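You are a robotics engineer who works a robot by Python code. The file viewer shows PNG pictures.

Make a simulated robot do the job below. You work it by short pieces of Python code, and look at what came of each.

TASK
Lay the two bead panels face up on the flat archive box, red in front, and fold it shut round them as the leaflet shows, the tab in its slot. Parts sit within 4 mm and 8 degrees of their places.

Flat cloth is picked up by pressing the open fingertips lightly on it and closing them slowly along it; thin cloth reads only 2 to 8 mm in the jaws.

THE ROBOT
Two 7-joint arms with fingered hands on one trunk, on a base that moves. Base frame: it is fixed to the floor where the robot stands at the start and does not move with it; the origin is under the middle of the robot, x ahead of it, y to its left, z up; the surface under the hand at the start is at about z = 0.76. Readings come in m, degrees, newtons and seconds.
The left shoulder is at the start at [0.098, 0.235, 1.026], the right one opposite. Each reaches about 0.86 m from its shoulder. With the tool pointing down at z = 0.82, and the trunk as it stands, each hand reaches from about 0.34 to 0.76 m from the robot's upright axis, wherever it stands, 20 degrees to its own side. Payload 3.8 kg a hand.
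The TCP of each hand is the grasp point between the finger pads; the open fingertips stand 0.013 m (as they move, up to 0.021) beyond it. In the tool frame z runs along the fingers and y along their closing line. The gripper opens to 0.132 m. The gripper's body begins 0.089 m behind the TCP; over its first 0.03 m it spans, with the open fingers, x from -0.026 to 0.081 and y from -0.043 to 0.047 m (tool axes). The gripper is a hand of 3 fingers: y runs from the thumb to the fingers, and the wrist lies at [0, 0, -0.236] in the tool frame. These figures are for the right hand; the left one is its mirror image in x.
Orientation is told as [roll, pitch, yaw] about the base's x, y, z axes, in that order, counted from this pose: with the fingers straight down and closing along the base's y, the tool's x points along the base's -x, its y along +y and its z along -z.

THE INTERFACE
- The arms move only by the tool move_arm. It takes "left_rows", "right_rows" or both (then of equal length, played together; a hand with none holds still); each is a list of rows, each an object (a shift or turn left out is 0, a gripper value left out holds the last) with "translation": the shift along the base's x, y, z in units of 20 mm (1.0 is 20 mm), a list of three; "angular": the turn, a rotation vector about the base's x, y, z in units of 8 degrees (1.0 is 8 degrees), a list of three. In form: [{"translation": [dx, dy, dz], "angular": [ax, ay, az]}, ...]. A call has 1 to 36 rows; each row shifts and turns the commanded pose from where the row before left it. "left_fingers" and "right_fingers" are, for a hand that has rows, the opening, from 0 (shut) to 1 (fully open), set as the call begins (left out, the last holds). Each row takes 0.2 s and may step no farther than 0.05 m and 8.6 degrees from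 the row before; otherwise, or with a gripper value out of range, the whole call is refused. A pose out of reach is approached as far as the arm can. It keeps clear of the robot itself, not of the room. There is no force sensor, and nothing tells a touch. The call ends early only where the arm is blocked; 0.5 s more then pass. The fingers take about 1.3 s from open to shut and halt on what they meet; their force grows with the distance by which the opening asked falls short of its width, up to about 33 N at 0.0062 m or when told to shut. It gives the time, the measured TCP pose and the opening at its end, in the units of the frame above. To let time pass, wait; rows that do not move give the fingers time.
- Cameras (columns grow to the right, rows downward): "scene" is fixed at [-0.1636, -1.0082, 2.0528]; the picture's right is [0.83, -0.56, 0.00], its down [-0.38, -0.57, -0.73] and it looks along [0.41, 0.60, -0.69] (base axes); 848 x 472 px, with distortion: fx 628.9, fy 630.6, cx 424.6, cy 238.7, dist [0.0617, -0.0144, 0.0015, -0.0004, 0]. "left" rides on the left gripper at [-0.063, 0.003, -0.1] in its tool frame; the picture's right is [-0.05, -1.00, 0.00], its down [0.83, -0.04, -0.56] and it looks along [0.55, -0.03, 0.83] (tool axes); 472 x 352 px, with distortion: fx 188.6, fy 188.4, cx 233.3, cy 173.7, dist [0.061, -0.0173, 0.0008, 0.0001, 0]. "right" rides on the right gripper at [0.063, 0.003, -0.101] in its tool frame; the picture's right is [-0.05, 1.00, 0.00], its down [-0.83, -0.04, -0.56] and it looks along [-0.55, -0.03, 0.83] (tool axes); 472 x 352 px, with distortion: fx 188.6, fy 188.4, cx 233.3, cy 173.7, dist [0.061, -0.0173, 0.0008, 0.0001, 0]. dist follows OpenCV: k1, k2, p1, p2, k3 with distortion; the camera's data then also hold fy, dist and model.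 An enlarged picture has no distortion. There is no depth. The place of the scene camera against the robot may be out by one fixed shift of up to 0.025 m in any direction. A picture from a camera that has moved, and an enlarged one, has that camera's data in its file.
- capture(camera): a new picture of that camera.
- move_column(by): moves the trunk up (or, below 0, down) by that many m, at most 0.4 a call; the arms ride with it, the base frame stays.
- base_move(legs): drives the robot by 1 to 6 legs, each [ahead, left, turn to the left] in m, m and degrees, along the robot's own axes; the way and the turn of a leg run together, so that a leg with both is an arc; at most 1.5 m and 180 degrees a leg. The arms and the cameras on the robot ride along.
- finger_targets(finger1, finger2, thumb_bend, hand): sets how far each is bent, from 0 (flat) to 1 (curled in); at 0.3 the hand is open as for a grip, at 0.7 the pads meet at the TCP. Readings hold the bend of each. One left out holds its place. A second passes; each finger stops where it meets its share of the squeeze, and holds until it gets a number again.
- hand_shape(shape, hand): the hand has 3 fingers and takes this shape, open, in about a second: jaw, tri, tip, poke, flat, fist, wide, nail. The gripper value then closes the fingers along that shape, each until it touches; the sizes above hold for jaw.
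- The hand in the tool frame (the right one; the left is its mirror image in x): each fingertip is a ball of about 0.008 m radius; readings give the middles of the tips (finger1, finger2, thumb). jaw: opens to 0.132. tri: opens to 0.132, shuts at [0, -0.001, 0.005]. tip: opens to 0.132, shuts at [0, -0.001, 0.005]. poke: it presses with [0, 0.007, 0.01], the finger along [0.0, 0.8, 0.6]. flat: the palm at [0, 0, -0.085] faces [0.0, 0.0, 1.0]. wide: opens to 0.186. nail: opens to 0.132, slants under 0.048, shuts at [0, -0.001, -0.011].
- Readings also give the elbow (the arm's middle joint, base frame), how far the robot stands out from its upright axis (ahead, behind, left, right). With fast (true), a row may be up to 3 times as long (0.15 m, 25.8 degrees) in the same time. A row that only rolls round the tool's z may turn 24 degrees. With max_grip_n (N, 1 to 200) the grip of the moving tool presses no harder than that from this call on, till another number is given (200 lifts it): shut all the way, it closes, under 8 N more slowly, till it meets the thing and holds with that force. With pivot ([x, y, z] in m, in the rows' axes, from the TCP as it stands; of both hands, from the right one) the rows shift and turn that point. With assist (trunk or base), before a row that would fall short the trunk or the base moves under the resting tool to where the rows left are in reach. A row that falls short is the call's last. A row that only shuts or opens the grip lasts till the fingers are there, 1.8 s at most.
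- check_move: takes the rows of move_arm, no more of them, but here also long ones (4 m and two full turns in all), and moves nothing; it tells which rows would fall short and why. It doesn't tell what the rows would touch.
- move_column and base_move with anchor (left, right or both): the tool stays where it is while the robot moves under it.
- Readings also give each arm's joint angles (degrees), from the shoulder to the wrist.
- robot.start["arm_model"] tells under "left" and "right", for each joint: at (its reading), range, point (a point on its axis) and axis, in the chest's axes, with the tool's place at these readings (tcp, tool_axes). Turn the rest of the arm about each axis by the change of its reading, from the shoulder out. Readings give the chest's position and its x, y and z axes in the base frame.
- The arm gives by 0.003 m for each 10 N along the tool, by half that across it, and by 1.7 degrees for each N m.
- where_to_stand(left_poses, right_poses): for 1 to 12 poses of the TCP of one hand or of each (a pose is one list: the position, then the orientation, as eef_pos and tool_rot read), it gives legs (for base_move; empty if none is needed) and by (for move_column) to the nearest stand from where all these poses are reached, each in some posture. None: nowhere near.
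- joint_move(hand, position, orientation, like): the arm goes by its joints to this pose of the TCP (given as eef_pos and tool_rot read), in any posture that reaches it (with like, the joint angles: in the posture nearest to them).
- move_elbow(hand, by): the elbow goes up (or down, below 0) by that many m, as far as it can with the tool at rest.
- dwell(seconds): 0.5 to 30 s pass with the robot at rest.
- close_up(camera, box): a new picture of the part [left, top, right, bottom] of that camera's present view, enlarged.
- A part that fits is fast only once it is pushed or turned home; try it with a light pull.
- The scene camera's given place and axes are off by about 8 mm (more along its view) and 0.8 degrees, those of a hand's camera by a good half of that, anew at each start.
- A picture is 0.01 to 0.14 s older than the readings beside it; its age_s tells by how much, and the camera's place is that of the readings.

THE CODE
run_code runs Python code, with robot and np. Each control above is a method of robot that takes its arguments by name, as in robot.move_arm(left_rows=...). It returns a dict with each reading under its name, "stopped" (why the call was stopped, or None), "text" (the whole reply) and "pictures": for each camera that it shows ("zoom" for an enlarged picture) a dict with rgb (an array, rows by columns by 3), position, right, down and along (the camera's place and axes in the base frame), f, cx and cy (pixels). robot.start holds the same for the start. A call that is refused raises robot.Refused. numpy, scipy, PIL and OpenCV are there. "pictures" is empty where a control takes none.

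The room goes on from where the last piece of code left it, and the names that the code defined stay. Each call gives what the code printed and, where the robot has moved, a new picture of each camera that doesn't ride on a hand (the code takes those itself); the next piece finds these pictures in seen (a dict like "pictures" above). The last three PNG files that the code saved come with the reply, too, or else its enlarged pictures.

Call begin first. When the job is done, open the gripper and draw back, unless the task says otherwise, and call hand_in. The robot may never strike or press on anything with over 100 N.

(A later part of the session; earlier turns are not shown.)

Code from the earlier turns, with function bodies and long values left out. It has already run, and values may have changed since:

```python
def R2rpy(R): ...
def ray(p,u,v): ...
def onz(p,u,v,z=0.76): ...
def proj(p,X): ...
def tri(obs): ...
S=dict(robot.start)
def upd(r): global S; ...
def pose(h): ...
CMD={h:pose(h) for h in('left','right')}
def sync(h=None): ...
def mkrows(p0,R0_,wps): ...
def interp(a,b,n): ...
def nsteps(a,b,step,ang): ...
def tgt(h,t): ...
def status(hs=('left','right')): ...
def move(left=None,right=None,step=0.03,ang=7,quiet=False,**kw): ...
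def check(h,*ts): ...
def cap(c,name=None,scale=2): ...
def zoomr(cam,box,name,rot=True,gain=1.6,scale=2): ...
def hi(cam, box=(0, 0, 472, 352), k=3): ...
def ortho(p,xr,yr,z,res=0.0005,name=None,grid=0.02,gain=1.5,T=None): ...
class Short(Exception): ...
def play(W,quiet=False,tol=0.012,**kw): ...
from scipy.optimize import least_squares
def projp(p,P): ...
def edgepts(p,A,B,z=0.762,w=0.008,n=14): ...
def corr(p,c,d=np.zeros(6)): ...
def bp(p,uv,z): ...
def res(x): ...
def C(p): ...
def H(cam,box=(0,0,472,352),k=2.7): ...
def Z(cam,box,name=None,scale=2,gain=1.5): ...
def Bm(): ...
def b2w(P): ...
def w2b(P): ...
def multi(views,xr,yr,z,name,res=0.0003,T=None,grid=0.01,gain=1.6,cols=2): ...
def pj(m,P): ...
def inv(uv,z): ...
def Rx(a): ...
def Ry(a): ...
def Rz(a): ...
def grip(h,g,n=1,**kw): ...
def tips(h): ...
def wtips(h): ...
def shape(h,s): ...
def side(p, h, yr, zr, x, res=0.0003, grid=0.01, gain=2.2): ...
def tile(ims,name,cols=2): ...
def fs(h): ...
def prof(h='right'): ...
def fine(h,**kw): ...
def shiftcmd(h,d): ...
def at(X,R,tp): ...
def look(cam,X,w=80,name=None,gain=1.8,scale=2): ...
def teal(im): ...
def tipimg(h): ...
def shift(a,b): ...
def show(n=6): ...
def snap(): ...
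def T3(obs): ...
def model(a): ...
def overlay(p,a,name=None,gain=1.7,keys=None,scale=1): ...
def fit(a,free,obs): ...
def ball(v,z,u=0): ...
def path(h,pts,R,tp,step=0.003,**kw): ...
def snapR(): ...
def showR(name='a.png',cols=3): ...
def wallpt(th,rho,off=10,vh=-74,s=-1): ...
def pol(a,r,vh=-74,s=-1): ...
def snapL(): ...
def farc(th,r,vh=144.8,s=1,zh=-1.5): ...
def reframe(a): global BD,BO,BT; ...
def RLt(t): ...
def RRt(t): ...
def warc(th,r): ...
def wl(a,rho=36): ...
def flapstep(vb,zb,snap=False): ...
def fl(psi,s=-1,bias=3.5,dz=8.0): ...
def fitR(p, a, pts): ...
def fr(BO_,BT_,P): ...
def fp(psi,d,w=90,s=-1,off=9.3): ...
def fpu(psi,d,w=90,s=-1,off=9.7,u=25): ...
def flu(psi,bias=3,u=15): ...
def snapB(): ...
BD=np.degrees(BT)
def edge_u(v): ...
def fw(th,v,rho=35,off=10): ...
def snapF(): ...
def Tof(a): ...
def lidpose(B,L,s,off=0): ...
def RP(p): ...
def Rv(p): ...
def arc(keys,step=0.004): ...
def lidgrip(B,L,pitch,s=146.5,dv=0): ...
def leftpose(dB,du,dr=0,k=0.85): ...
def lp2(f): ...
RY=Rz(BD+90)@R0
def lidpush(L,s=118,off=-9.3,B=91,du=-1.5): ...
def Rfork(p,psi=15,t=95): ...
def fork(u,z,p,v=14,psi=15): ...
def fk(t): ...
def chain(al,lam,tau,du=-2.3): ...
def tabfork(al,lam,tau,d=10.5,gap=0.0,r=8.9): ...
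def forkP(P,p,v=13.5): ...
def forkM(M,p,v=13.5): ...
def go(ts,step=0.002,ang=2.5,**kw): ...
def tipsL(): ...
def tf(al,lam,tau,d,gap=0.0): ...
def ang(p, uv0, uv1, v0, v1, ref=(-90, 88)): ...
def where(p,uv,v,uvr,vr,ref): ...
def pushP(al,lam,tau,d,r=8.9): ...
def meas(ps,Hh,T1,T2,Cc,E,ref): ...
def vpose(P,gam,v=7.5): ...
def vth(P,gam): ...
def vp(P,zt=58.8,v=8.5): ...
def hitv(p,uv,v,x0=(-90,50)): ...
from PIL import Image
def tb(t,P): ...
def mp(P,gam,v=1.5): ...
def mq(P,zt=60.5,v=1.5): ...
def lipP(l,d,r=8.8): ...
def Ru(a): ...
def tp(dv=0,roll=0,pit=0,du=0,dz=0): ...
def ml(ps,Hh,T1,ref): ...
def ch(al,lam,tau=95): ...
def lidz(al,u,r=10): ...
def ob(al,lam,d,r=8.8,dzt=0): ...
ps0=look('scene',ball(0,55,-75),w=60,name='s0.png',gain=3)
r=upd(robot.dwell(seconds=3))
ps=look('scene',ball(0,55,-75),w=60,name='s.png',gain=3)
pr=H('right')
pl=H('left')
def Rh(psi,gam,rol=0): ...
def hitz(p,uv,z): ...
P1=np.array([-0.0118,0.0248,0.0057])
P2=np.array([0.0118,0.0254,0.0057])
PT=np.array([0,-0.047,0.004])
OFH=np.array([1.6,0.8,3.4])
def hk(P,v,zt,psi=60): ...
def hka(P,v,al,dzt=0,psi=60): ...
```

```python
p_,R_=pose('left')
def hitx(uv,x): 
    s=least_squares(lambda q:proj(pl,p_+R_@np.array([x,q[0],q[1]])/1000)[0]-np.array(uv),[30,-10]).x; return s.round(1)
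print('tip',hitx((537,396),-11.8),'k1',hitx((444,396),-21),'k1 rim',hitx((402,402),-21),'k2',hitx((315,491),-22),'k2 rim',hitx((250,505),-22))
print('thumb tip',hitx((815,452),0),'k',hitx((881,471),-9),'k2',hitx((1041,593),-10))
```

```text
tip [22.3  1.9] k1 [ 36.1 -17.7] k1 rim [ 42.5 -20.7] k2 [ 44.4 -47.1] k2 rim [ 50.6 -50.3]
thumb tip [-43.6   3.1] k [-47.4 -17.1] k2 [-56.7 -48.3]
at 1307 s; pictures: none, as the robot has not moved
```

```python
K1=np.array([0,17,-20.])/1000; K2=K1+np.array([0,10,-33.])/1000
def Rh(psi,gam,rol=0): return Rz(BD)@Ry(-rol)@Rz(-psi)@Ry(-gam)@Rz(-BD)@RY
def hk(P,v,zt,psi=60,rol=0):
    f=lambda g:at(ball(v-OFH[1],P[1]-OFH[2],P[0]-OFH[0]),Rh(psi,g,rol),P1)
    g=least_squares(lambda g:tb(f(g[0]),PT)[2]+OFH[2]-zt,[15.]).x[0]; return f(g)
def hka(P,v,al,dzt=0,psi=60,rol=0):
    zt=80
    for i in range(6): t=hk(P,v,zt,psi,rol); zt=lidz(al,(tb(t,PT)+OFH)[0],9.5)+dzt
    return hk(P,v,zt,psi,rol)
DU,DV=1.0,4.3
def fpts(t,Pt):
    a=[Pt+K1*s for s in np.linspace(0,1,14)]+[Pt+K1+(K2-K1)*s for s in np.linspace(0,1,12)]
    return np.array([tb(t,x)+OFH for x in a])-[DU,DV,0],np.r_[np.full(12,8.),9,9.5,np.full(12,9.5)]
def dplate(X,o,e,L,w0,w1):
    s=np.linspace(0,L,27); best=np.full(len(X),1e9)
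    for si in s:
        q=o+si*e; w=w0+(w1-w0)*si/L
        best=np.minimum(best,np.sqrt((X[:,0]-q[0])**2+(X[:,2]-q[1])**2+np.maximum(np.abs(X[:,1])-w,0)**2))
    return best-0.75
def clr(t,al,Pt):
    X,rr=fpts(t,Pt); c=ch(al,90)
    lid=(dplate(X,c['H'],(c['K']-c['H'])/133.5,40,90.4,90.4)-rr).min(); wall=(dplate(X,np.array([-65.3,43.7]),np.array([-0.03,-1]),43,90.4,90.4)-rr).min()
    lams=np.arange(35,115,1.); d=[(dplate(X,c['H'],ch(al,l)['e'],26,41.5,33.5)-rr).min() for l in lams]
    hit=lams[np.array(d)<0]
    return 'lid %.1f wall %.1f'%(lid,wall),(hit.min(),hit.max()) if len(hit) else None
for psi,rol in [(60,0),(60,15),(50,10),(70,20),(60,25)]:
    print(psi,rol)
    for P,v,al in [((-56,63),43,17.7),((-72,59),43,16),((-76,51),43,12),((-76,27),43,2)]:
        t=hka(P,v,al,0,psi,rol); print('  ',P,al,clr(t,al,P1),clr(t,al,P2+[0,0.009,0]),[(tb(t,x)+OFH).round(0) for x in (P2+[0,0.009,0],PT)])
```

```text
60 0
   (-56, 63) 17.7 ('lid -2.5 wall 12.3', (np.float64(104.0), np.float64(114.0))) ('lid 22.1 wall 14.6', (np.float64(58.0), np.float64(84.0))) [array([-81.,  39.,  60.]), array([-32., -22.,  87.])]
   (-72, 59) 16 ('lid 13.0 wall 8.4', (np.float64(69.0), np.float64(103.0))) ('lid 34.5 wall 25.8', None) [array([-97.,  39.,  55.]), array([-49., -20.,  88.])]
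   (-76, 51) 12 ('lid 14.3 wall 5.0', (np.float64(60.0), np.float64(95.0))) ('lid 35.2 wall 28.0', None) [array([-101.,   39.,   47.]), array([-54., -20.,  81.])]
   (-76, 27) 2 ('lid 12.8 wall 2.5', (np.float64(57.0), np.float64(92.0))) ('lid 33.8 wall 27.1', None) [array([-101.,   39.,   23.]), array([-54., -18.,  60.])]
60 15
   (-56, 63) 17.7 ('lid 2.7 wall 12.3', (np.float64(103.0), np.float64(114.0))) ('lid 27.2 wall 9.8', None) [array([-80.,  39.,  54.]), array([-38., -23.,  88.])]
   (-72, 59) 16 ('lid 15.8 wall 8.4', (np.float64(69.0), np.float64(103.0))) ('lid 37.3 wall 22.7', None) [array([-95.,  39.,  49.]), array([-56., -21.,  90.])]
   (-76, 51) 12 ('lid 15.8 wall 5.0', (np.float64(60.0), np.float64(95.0))) ('lid 37.8 wall 26.1', None) [array([-99.,  39.,  41.]), array([-60., -21.,  82.])]
   (-76, 27) 2 ('lid 15.2 wall 2.5', (np.float64(57.0), np.float64(92.0))) ('lid 36.6 wall 25.3', None) [array([-99.,  39.,  17.]), array([-61., -20.,  60.])]
50 10
   (-56, 63) 17.7 ('lid 2.5 wall 12.3', (np.float64(99.0), np.float64(114.0))) ('lid 24.6 wall 11.5', (np.float64(58.0), np.float64(84.0))) [array([-79.,  35.,  57.]), array([-23., -18.,  84.])]
   (-72, 59) 16 ('lid 15.5 wall 8.4', (np.float64(67.0), np.float64(103.0))) ('lid 35.2 wall 23.3', None) [array([-95.,  35.,  52.]), array([-41., -17.,  86.])]
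   (-76, 51) 12 ('lid 15.7 wall 5.0', (np.float64(58.0), np.float64(95.0))) ('lid 35.9 wall 26.1', None) [array([-99.,  35.,  44.]), array([-46., -17.,  79.])]
   (-76, 27) 2 ('lid 15.4 wall 2.5', (np.float64(55.0), np.float64(92.0))) ('lid 34.7 wall 25.1', None) [array([-99.,  35.,  20.]), array([-47., -16.,  59.])]
70 20
   (-56, 63) 17.7 ('lid 2.7 wall 12.3', (np.float64(105.0), np.float64(114.0))) ('lid 28.0 wall 7.2', None) [array([-78.,  43.,  51.]), array([-55., -23.,  94.])]
   (-72, 59) 16 ('lid 16.0 wall 8.4', (np.float64(70.0), np.float64(103.0))) ('lid 38.9 wall 21.1', None) [array([-94.,  43.,  46.]), array([-74., -20.,  95.])]
   (-76, 51) 12 ('lid 16.0 wall 5.0', (np.float64(61.0), np.float64(95.0))) ('lid 39.2 wall 25.0', None) [array([-98.,  43.,  38.]), array([-77., -21.,  86.])]
   (-76, 27) 2 ('lid 14.4 wall 2.5', (np.float64(57.0), np.float64(92.0))) ('lid 37.9 wall 24.3', None) [array([-98.,  43.,  15.]), array([-76., -22.,  60.])]
60 25
   (-56, 63) 17.7 ('lid 6.3 wall 12.3', (np.float64(103.0), np.float64(114.0))) ('lid 30.2 wall 6.4', None) [array([-78.,  39.,  50.]), array([-41., -23.,  89.])]
   (-72, 59) 16 ('lid 16.4 wall 8.4', (np.float64(69.0), np.float64(103.0))) ('lid 38.9 wall 20.3', None) [array([-93.,  39.,  46.]), array([-61., -21.,  92.])]
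   (-76, 51) 12 ('lid 16.2 wall 5.0', (np.float64(60.0), np.float64(95.0))) ('lid 39.2 wall 24.1', None) [array([-97.,  39.,  38.]), array([-65., -21.,  83.])]
   (-76, 27) 2 ('lid 15.9 wall 2.5', (np.float64(57.0), np.float64(92.0))) ('lid 38.1 wall 23.3', None) [array([-97.,  39.,  14.]), array([-66., -21.,  60.])]
at 1307 s; pictures: none, as the robot has not moved
```

```python
HK=lambda P,v,al,dzt=0: hka(P,v,al,dzt,55,13)
t=CMD['left']; go([(t[0]+Rz(BD)@np.array([-0.008,0.01,0.008]),t[1]),HK((-88,78),62,17.7,16)],step=0.006,ang=3.5); print(tipsL())
r=upd(robot.finger_targets(finger2=0.55,hand='left')); r=upd(robot.dwell(seconds=1)); print(tipsL(), r['left_fingertips'])
print('off',np.array(tipsL()[0])-tb(CMD['left'],P1),np.array(tipsL()[2])-tb(CMD['left'],PT))
go([HK((-72,65),62,17.7,9),HK((-62,64),59,17.7,6)],step=0.003); print(tipsL())
print('off',np.array(tipsL()[0])-tb(CMD['left'],P1),np.array(tipsL()[2])-tb(CMD['left'],PT))
ps=look('scene',ball(10,60,-70),w=80,name='s.png',gain=2.5)
pl=H('left'); Image.fromarray(pl['rgb']).save('l.png')
```

```text
left [0.34   0.1108 0.8539] [-31.3 -10.6  43.9] err mm [ 2.  -0.5  3.8] deg [0.1 0.1 0.2] gap 0.058 q [ 118   79  -78  138 -111   66   44]
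[[-87.2, 60.8, 78.1], [-106.8, 46.2, 75.2], [-67.4, 0.0, 115.2]]
[[-87.5, 60.4, 78.2], [-110.1, 51.6, 70.7], [-67.8, -0.3, 115.3]] [[-0.0124, 0.0249, 0.0061], [0.0121, 0.0317, 0.0056], [0.0001, -0.0478, 0.0035]]
off [ 2.1 -0.8  3.6] [ 1.7925 -1.5103  4.668 ]
left [0.3677 0.1122 0.8379] [-26.5 -10.5  43.8] err mm [2.4 1.1 3.4] deg [-0.   0.2  0.1] gap 0.058 q [ 118   75  -79  130 -108   68   39]
[[-60.6, 59.3, 63.7], [-83.5, 50.6, 56.7], [-38.3, -3.4, 95.6]]
off [3.  1.1 3.1] [2.7355 0.3052 4.0814]
at 1317 s; pictures: scene, s.png, l.png
```

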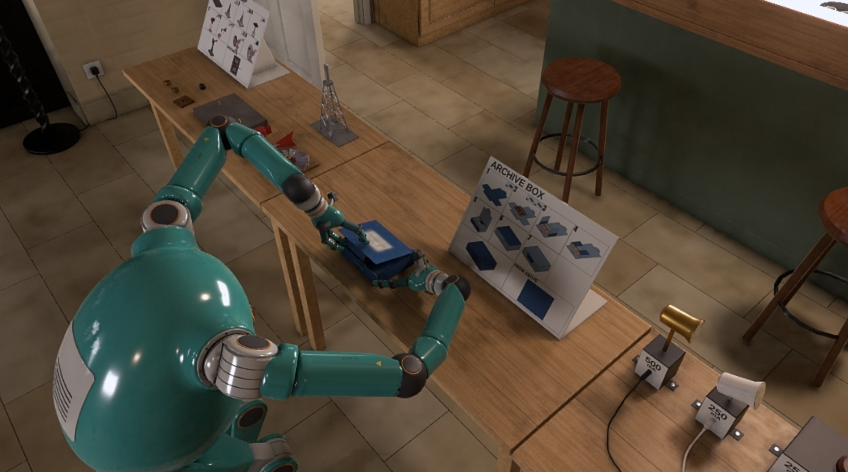

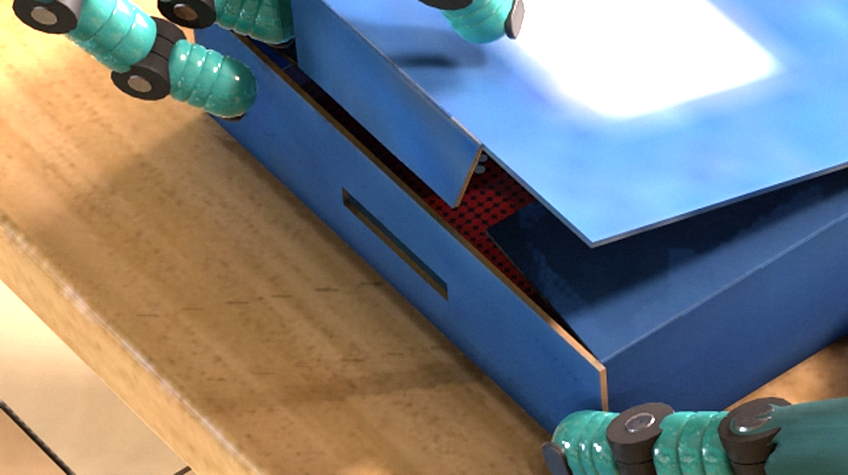

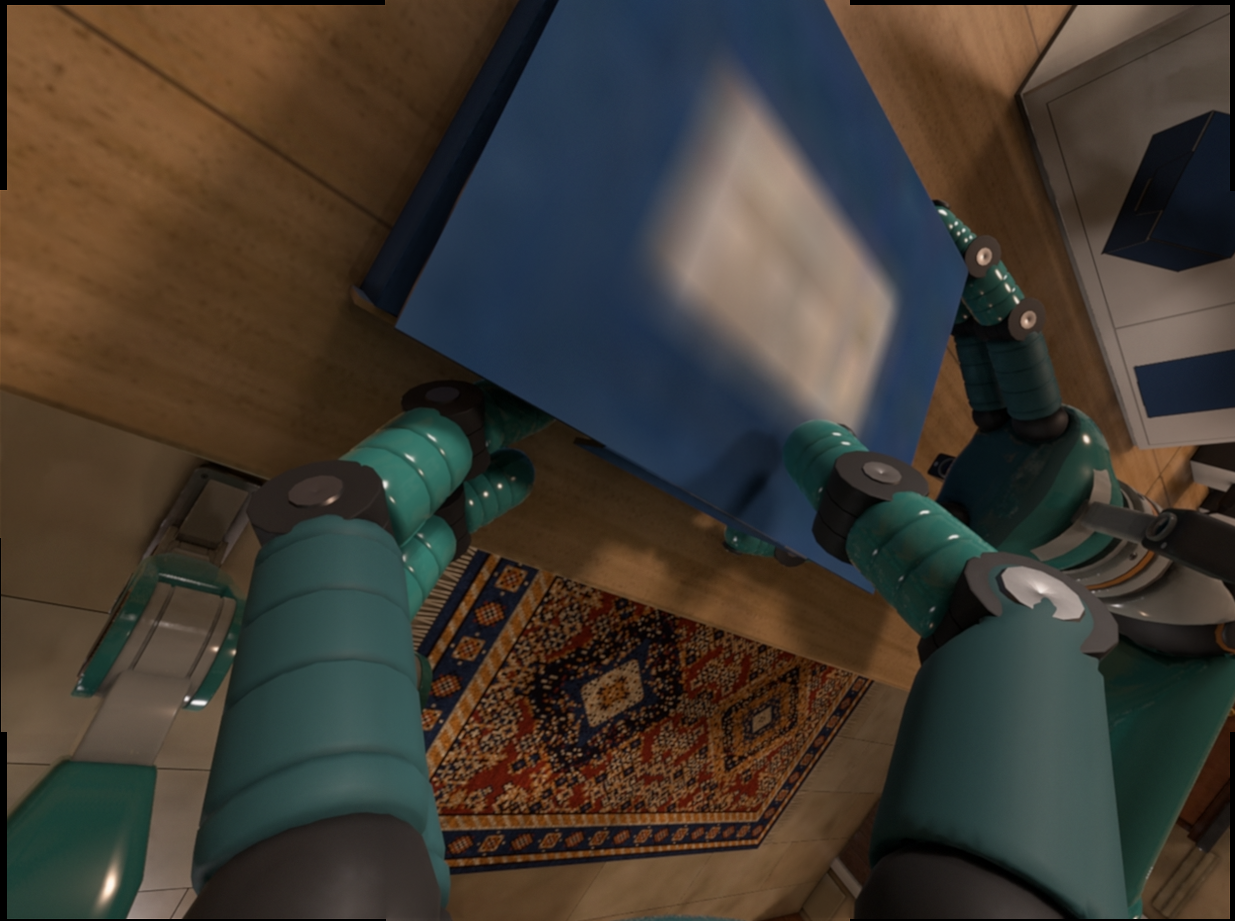

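```python
OFH=np.array([2.4,0.6,3.5])
go([HK((-56,64),53,17.7,4),HK((-56,64),43.5,17.7,2),HK((-58,64),43.5,17.7,0)],step=0.002); print(tipsL())
ps=look('scene',ball(15,62,-70),w=70,name='s.png',gain=2.8)
pl=H('left'); Image.fromarray(pl['rgb']).save('l.png')
```

```text
left [0.3772 0.0965 0.8355] [-19.1 -10.6  43.6] err mm [4.9 1.2 3.7] deg [ 0.   0.  -0.1] gap 0.0576 q [ 121   67  -80  122 -102   75   37]
[[-54.7, 43.5, 64.2], [-78.0, 35.3, 57.7], [-29.2, -21.3, 87.4]]
at 1319 s; pictures: scene, s.png, l.png
```

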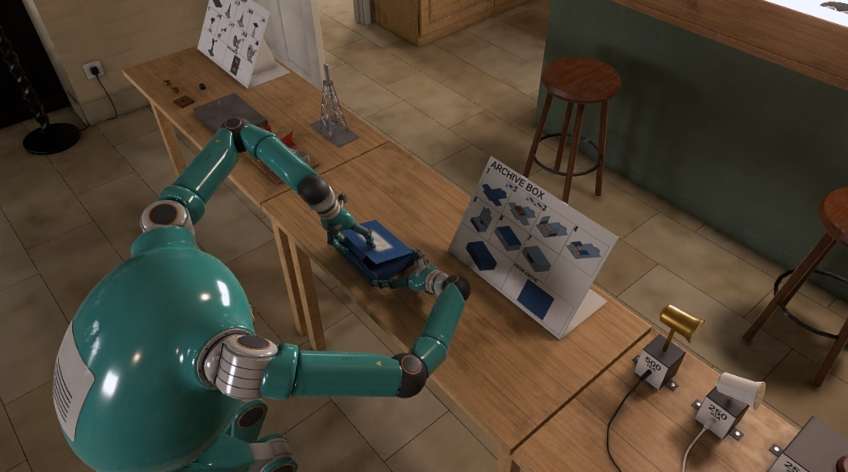

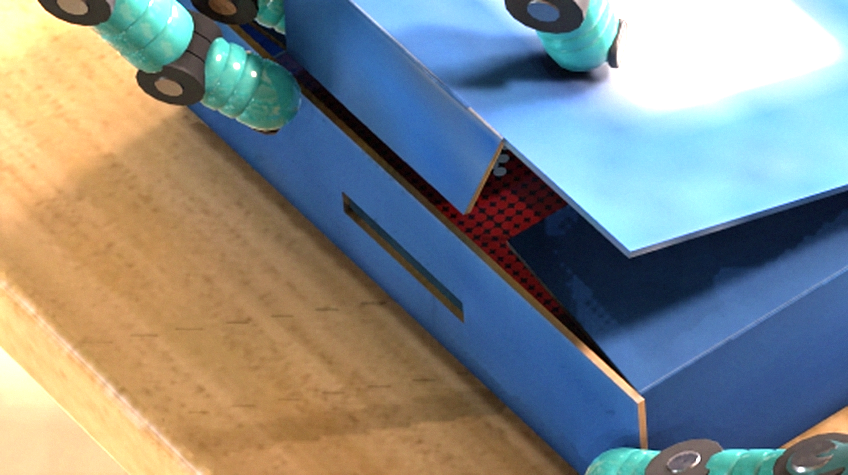

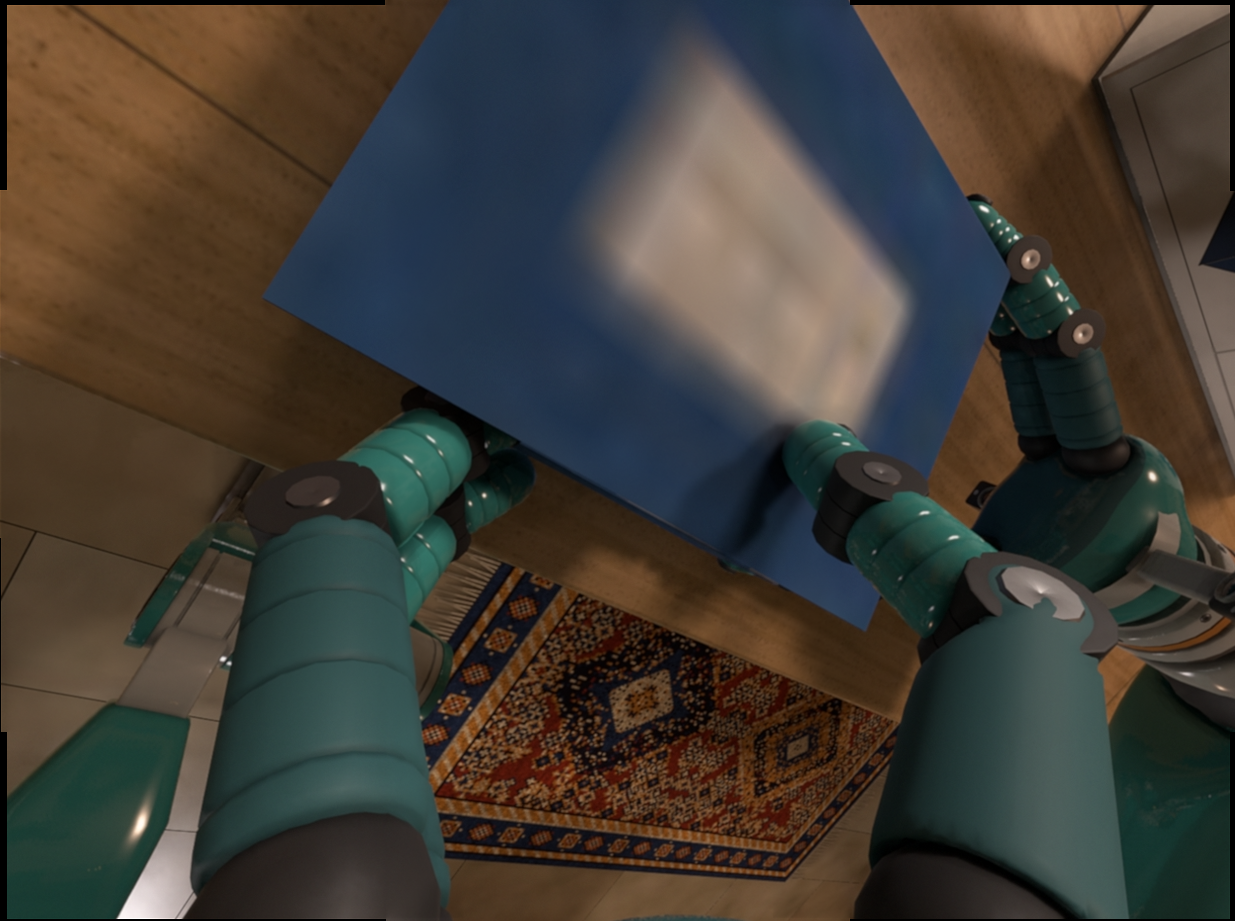

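```python
ml(ps,(503,141),(467,212),(643,403))
go([HK((-64,63),43.5,17.3),HK((-69,61),43.5,16.3)],step=0.002); print(tipsL())
ps=look('scene',ball(15,55,-72),w=70,name='s.png',gain=2.8)
pl=H('left'); Image.fromarray(pl['rgb']).save('l.png')
```

```text
H [-63.2  87.7] alpha 18.2 lipdir 77.3 len 25.5 lam 95.5 T [-68.9  62.3] E [-55.   60.5]
left [0.364  0.0956 0.8331] [-22.7 -10.6  44. ] err mm [3.3 1.4 3. ] deg [-0.  -0.   0.3] gap 0.0588 q [ 121   69  -80  127 -105   72   42]
[[-69.1, 44.6, 60.4], [-90.4, 35.4, 53.6], [-43.1, -19.8, 87.8]]
at 1321 s; pictures: scene, s.png, l.png
```

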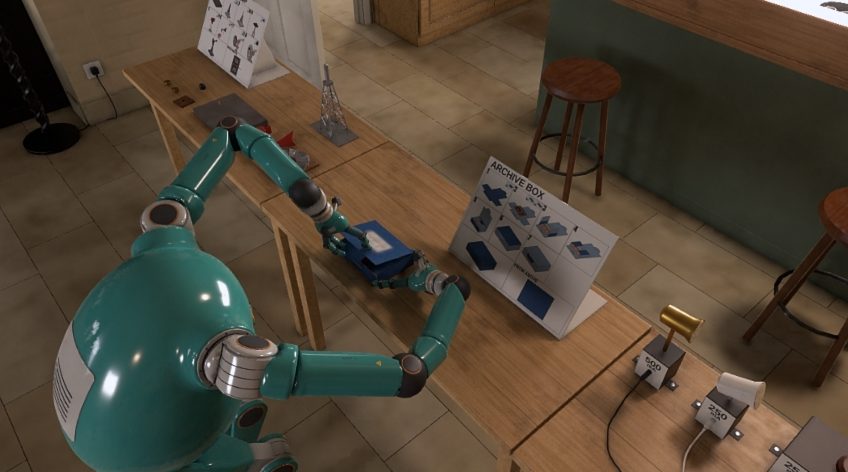

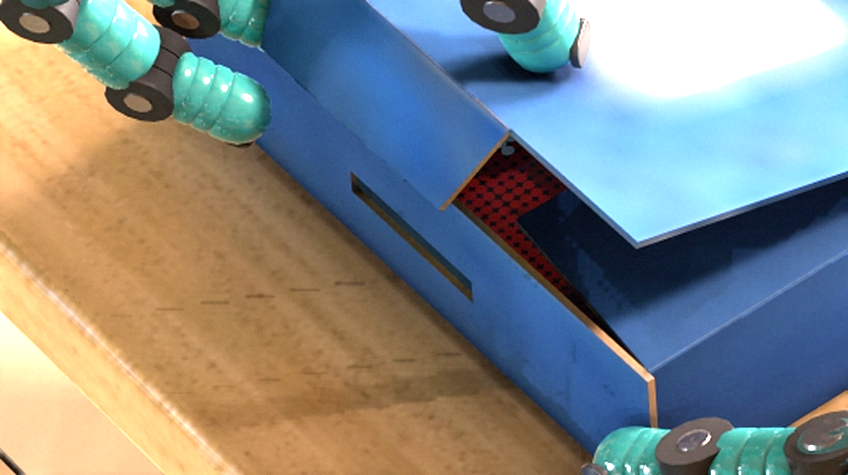

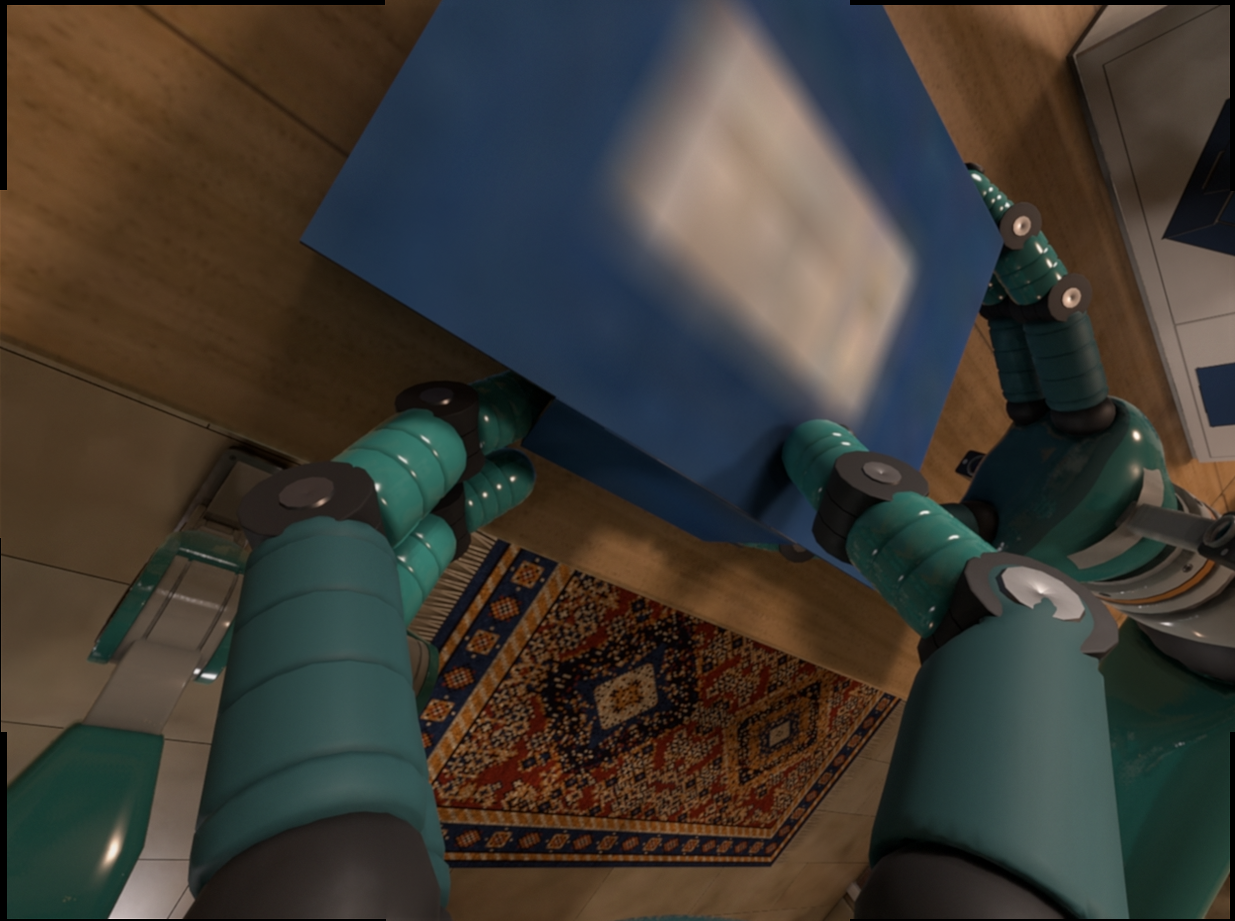

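```python
ml(ps,(510,132),(441,208),(653,378)); print(S['left_bend'] if 'left_bend' in S else S.keys())
```

```text
H [-64.3  83.3] alpha 16.2 lipdir 54.3 len 24.9 lam 70.5 T [-79.5  62.2] E [-67.4  55. ]
[0.59, 0.55, 0.47]
at 1321 s; pictures: none, as the robot has not moved
```

```python
WA=[HK((-71.5,57),43.7,14.6),HK((-73,51),44,12),HK((-73.3,47),44,10.3)]
WB=[HK((-74.3,38),45,6.5),HK((-75,27),46,1.6),HK((-75.5,26),50,1.2),HK((-77,26),58,1.0)]
go(WA,step=0.003); print(tipsL())
ps=look('scene',ball(15,45,-72),w=70,name='s.png',gain=2.8)
```

```text
left [0.3593 0.097  0.8233] [-25.4 -10.6  44.1] err mm [3.5 2.5 6.3] deg [-0.2 -0.2  0.4] gap 0.0561 q [ 118   71  -80  131 -110   70   44]
[[-70.7, 44.7, 51.4], [-94.2, 36.9, 42.5], [-48.0, -16.7, 79.6]]
at 1323 s; pictures: scene, s.png
```

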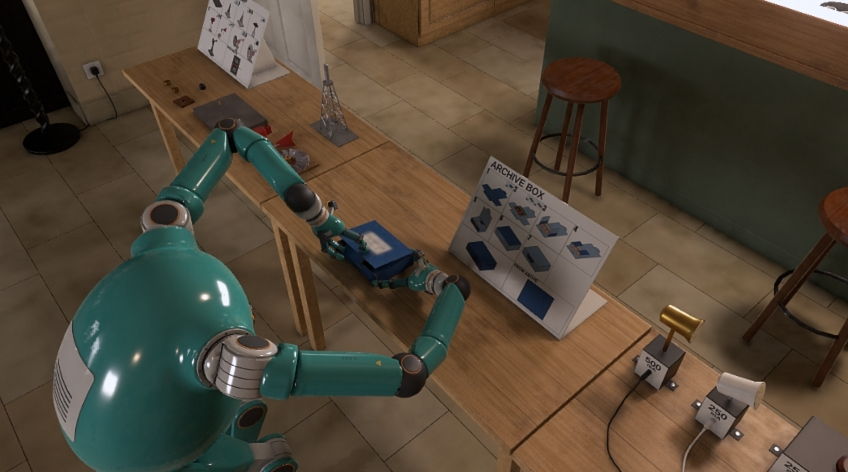

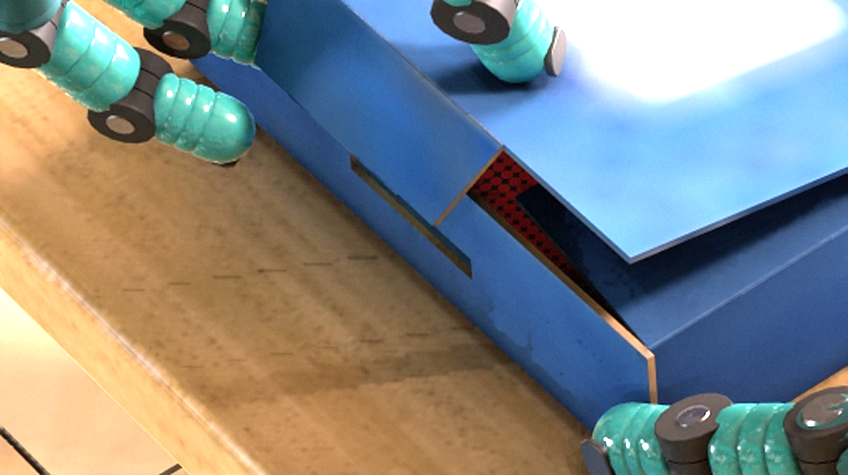

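```python
ml(ps,(502,148),(435,224),(653,356)); print(S['left_bend'],S['left_fingertips'])
pl=H('left'); Image.fromarray(pl['rgb']).save('l.png')
```

```text
H [-67.3  73.3] alpha 11.8 lipdir 55.8 len 25.1 lam 67.6 T [-81.9  51.8] E [-69.7  45. ]
[0.61, 0.55, 0.47] [[-0.0128, 0.023, 0.0049], [0.0121, 0.0317, 0.0056], [-0.0004, -0.0472, 0.0039]]
at 1323 s; pictures: l.png
```

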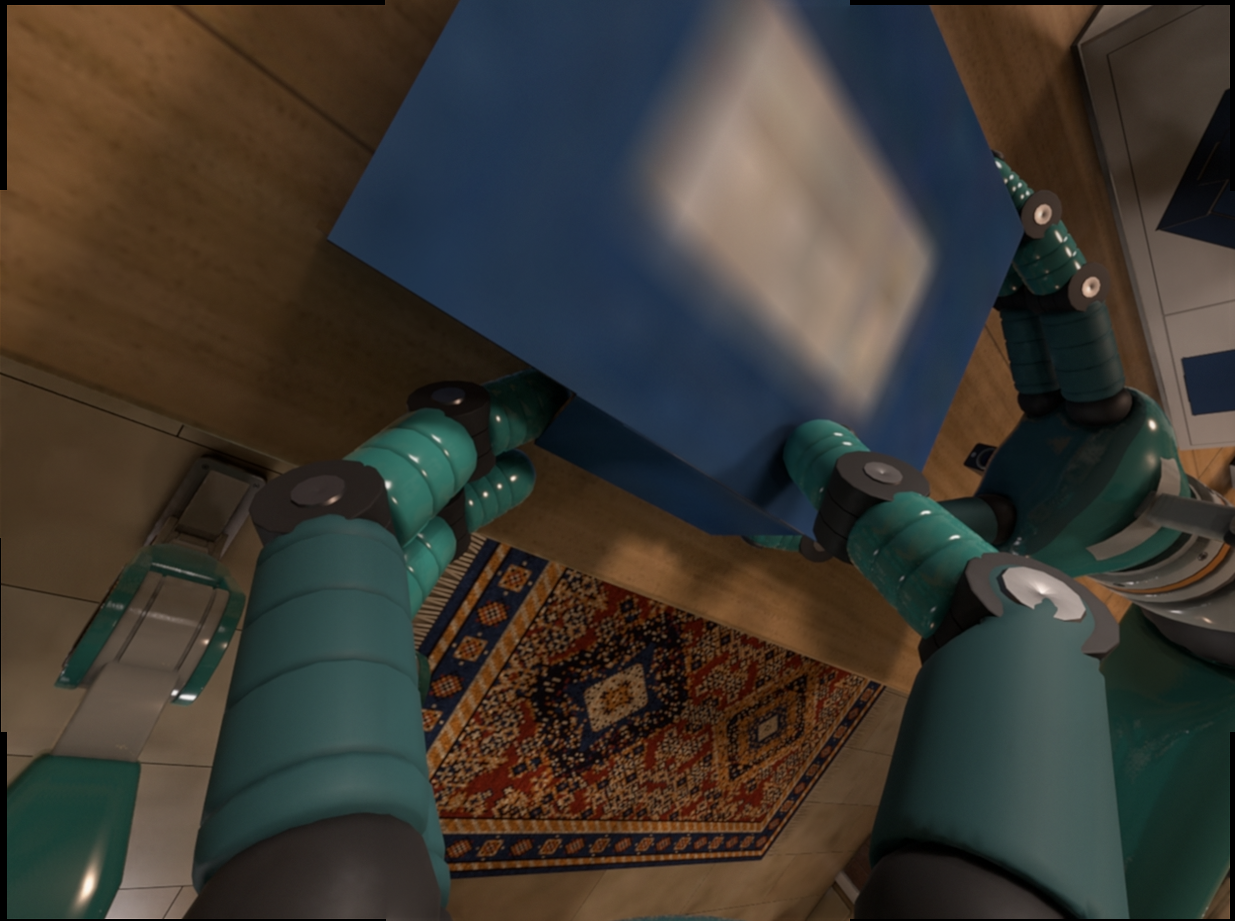

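```python
W1=[HK((-74,51),44.5,12),HK((-77.3,51),45.3,11.8),HK((-77.5,46),45.5,9.8),HK((-77.5,41),45.5,7.6)]
go(W1,step=0.004); print(tipsL(),S['left_bend'])
ps=look('scene',ball(15,40,-72),w=70,name='s.png',gain=2.8)
```

```text
left [0.355  0.0981 0.8152] [-26.2 -10.5  43.8] err mm [3.8 2.5 3.9] deg [-0.1  0.   0.1] gap 0.0574 q [ 116   71  -81  132 -113   69   45]
[[-75.2, 45.8, 41.5], [-98.1, 38.5, 34.1], [-53.3, -14.0, 71.5]] [0.6, 0.55, 0.47]
at 1324 s; pictures: scene, s.png
```

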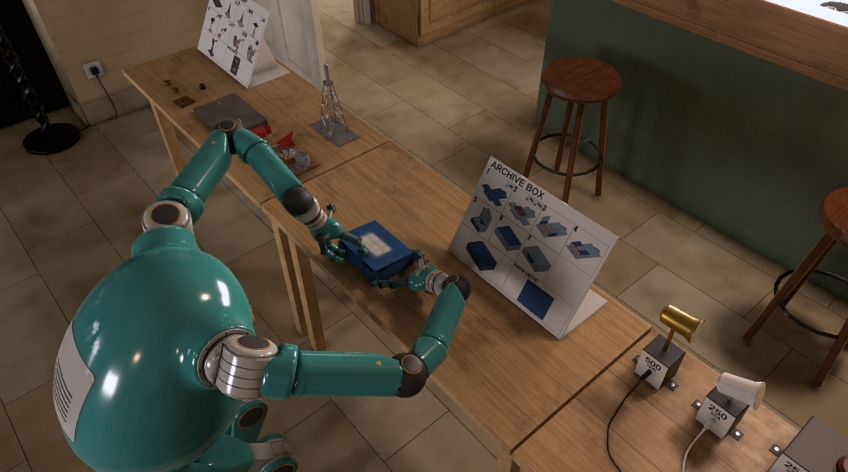

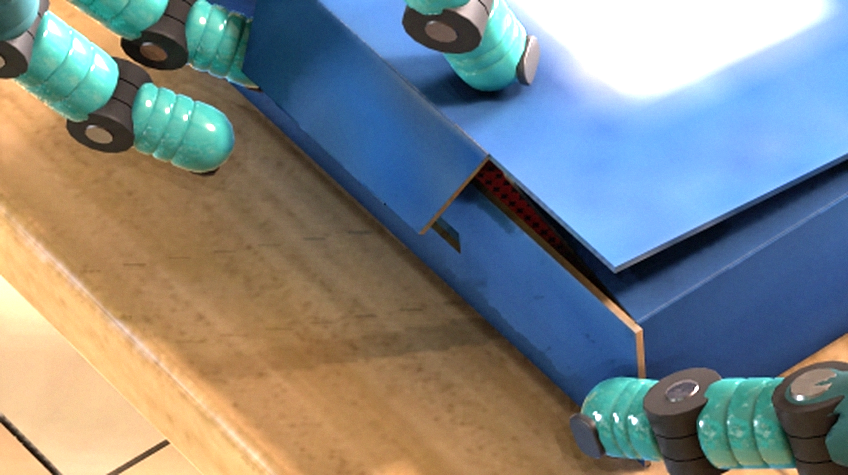

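```python
psA=ps
W2=[HK((-78,26),46,1.0),HK((-78.3,25.5),49,0.7),HK((-79,25.5),53,0.7),HK((-82,25.5),60,0.7)]
go(W2,step=0.004); print(tipsL(),S['left_bend'])
r=upd(robot.dwell(seconds=1.5))
ps=look('scene',ball(15,35,-72),w=70,name='s.png',gain=2.8)
pl=H('left'); Image.fromarray(pl['rgb']).save('l.png')
ml(psA,(487,157),(420,233),(640,331))
```

```text
left [0.3468 0.1099 0.7995] [-27.1 -10.2  44. ] err mm [2.4 0.4 3.4] deg [-0.3  0.3  0.3] gap 0.059 q [ 113   74  -81  134 -116   67   45]
[[-82.1, 59.8, 24.7], [-104.5, 51.0, 18.0], [-58.8, -3.5, 57.7]] [0.6, 0.55, 0.47]
H [-68.6  63.5] alpha 7.5 lipdir 55.7 len 25.2 lam 63.2 T [-83.3  42. ] E [-71.   35.2]
at 1328 s; pictures: scene, s.png, l.png
```

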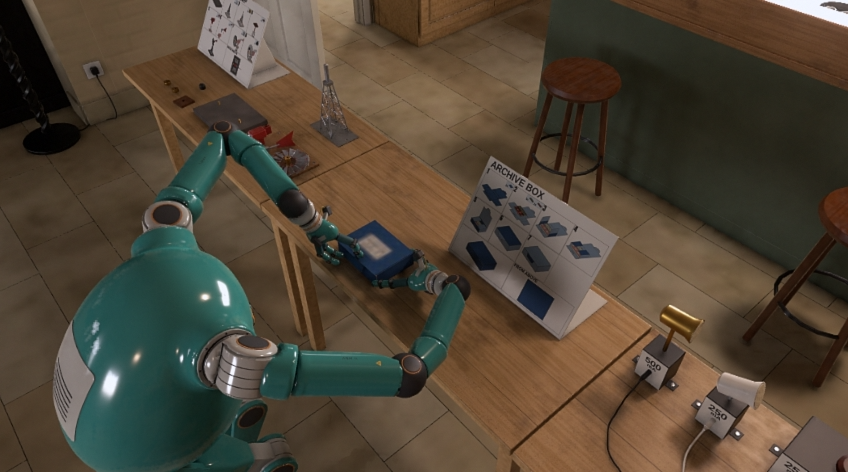

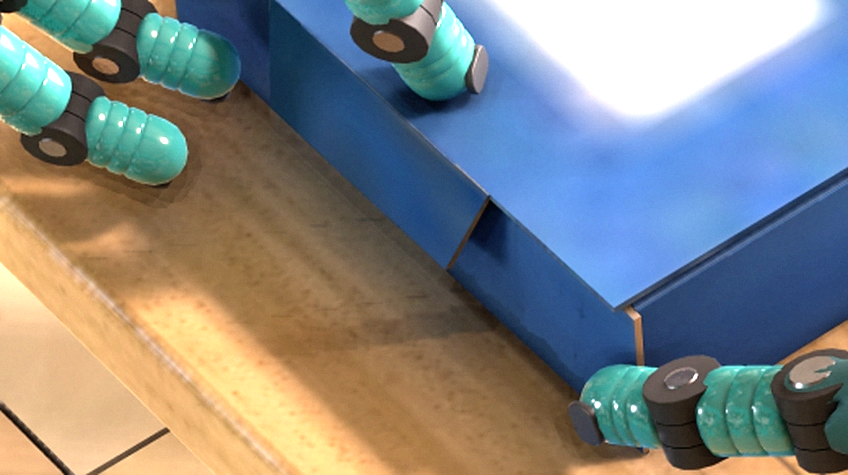

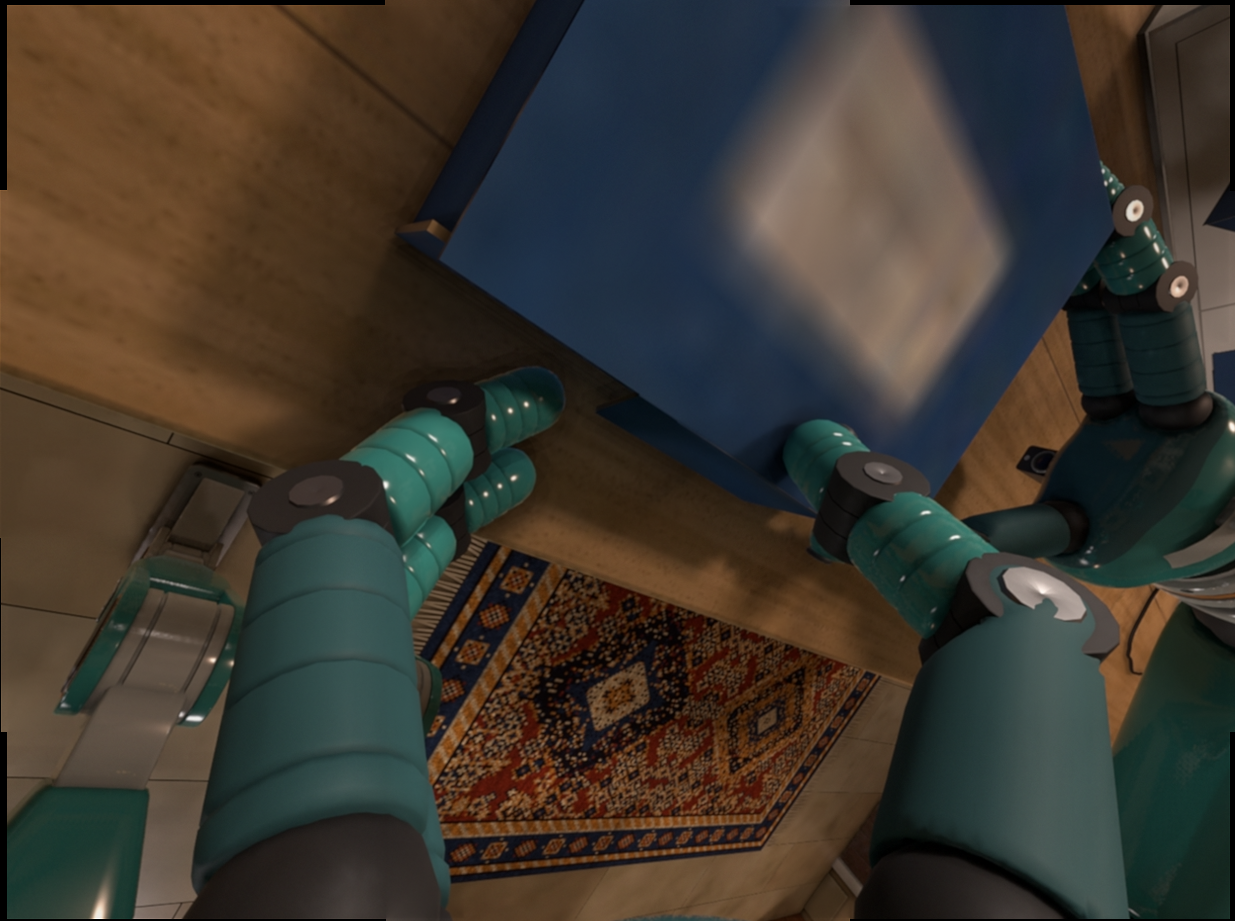

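```python
ml(ps,(489,196),(447,270),(639,315))
r=upd(robot.dwell(seconds=3))
ps=look('scene',ball(15,35,-72),w=70,name='s.png',gain=2.8)
```

```text
H [-69.1  45.9] alpha -0.0 lipdir 73.4 len 26.5 lam 73.4 T [-76.5  21. ] E [-62.8  18.2]
at 1331 s; pictures: scene, s.png
```

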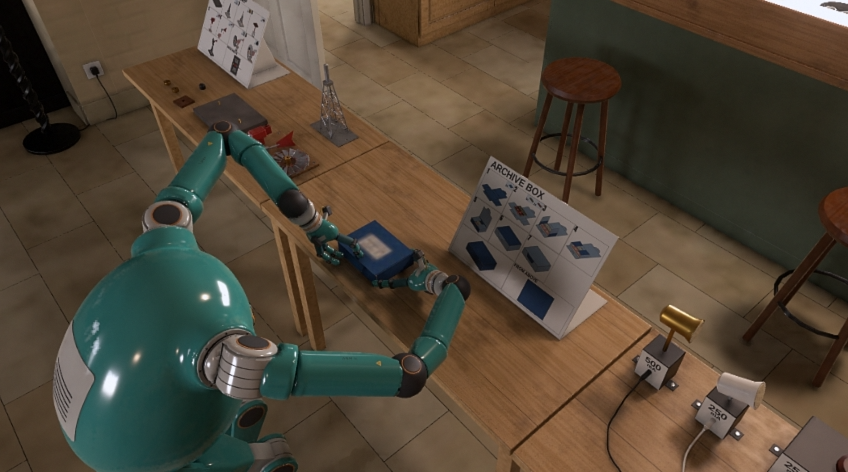

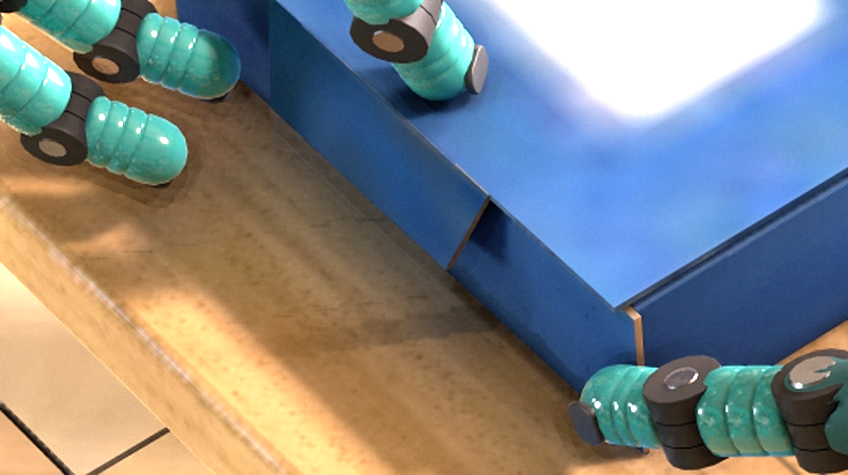

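```python
go([HK((-82,25.5),60,0.7,4),HK((-82,25.5),60,0.7,9)],step=0.002); print(tipsL())
r=upd(robot.dwell(seconds=3))
ps=look('scene',ball(15,35,-72),w=70,name='s.png',gain=2.8)
```

```text
left [0.3452 0.1126 0.8028] [-36.  -10.4  43.9] err mm [3.  1.5 3.9] deg [-0.2  0.1  0.2] gap 0.0576 q [ 108   79  -81  140 -129   59   49]
[[-81.0, 59.4, 26.7], [-103.1, 51.6, 17.6], [-63.0, 2.5, 66.6]]
at 1335 s; pictures: scene, s.png
```

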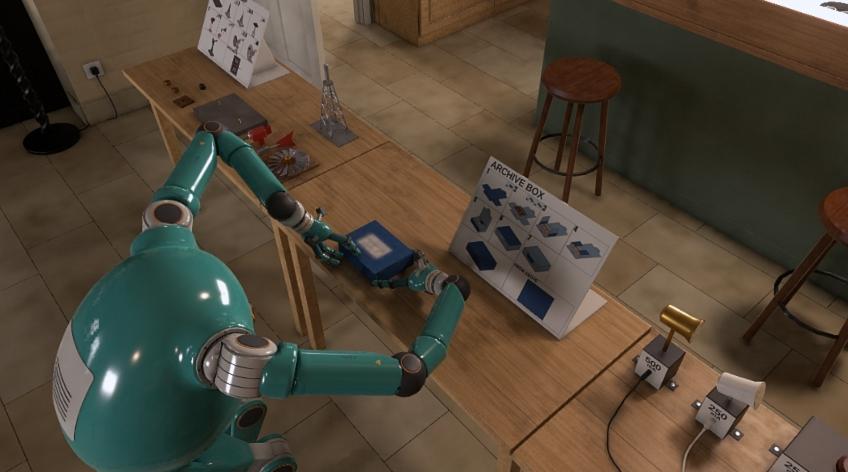

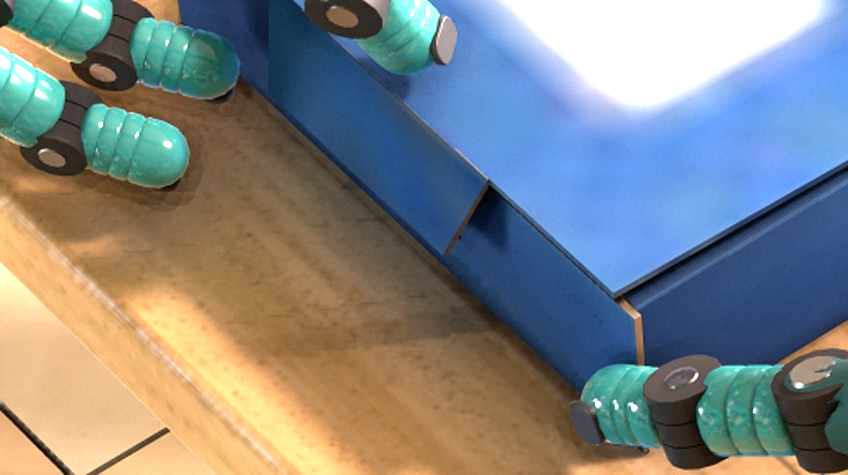

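```python
ml(ps,(488,181),(445,254),(639,315))
OFH=np.array([3.0,1.3,3.7])
def HZ(u,v,z,zt,rol=6): return hk((u,z),v,zt,55,rol)
for a in [(-78,54,24,62),(-74.5,50,23,61)]:
    t=HZ(*a); print([(tb(t,x)+OFH).round(0) for x in (P1,np.array([0.0121,0.0317,0.0056]),PT)])
go([HZ(-78,55,24,63),HZ(-74.5,51,23,62),HZ(-74.5,46.5,23,62)],step=0.002); print(tipsL(),S['left_bend'])
ps=look('scene',ball(15,35,-72),w=70,name='s.png',gain=2.8)
pl=H('left'); Image.fromarray(pl['rgb']).save('l.png')
```

```text
H [-69.   50.8] alpha 2.1 lipdir 72.6 len 26.0 lam 74.7 T [-76.8  26. ] E [-63.1  23. ]
[array([-78.,  54.,  24.]), array([-101.,   45.,   18.]), array([-56.,  -4.,  62.])]
[array([-74.,  50.,  23.]), array([-97.,  41.,  17.]), array([-52.,  -8.,  61.])]
left [0.3555 0.0999 0.8006] [-33.   -4.8  43.5] err mm [2.7 1.5 4. ] deg [-0.3 -0.2  0.3] gap 0.0579 q [ 109   77  -80  133 -118   56   44]
[[-74.7, 47.1, 23.5], [-97.3, 37.3, 17.5], [-52.1, -11.1, 62.5]] [0.6, 0.55, 0.47]
at 1338 s; pictures: scene, s.png, l.png
```

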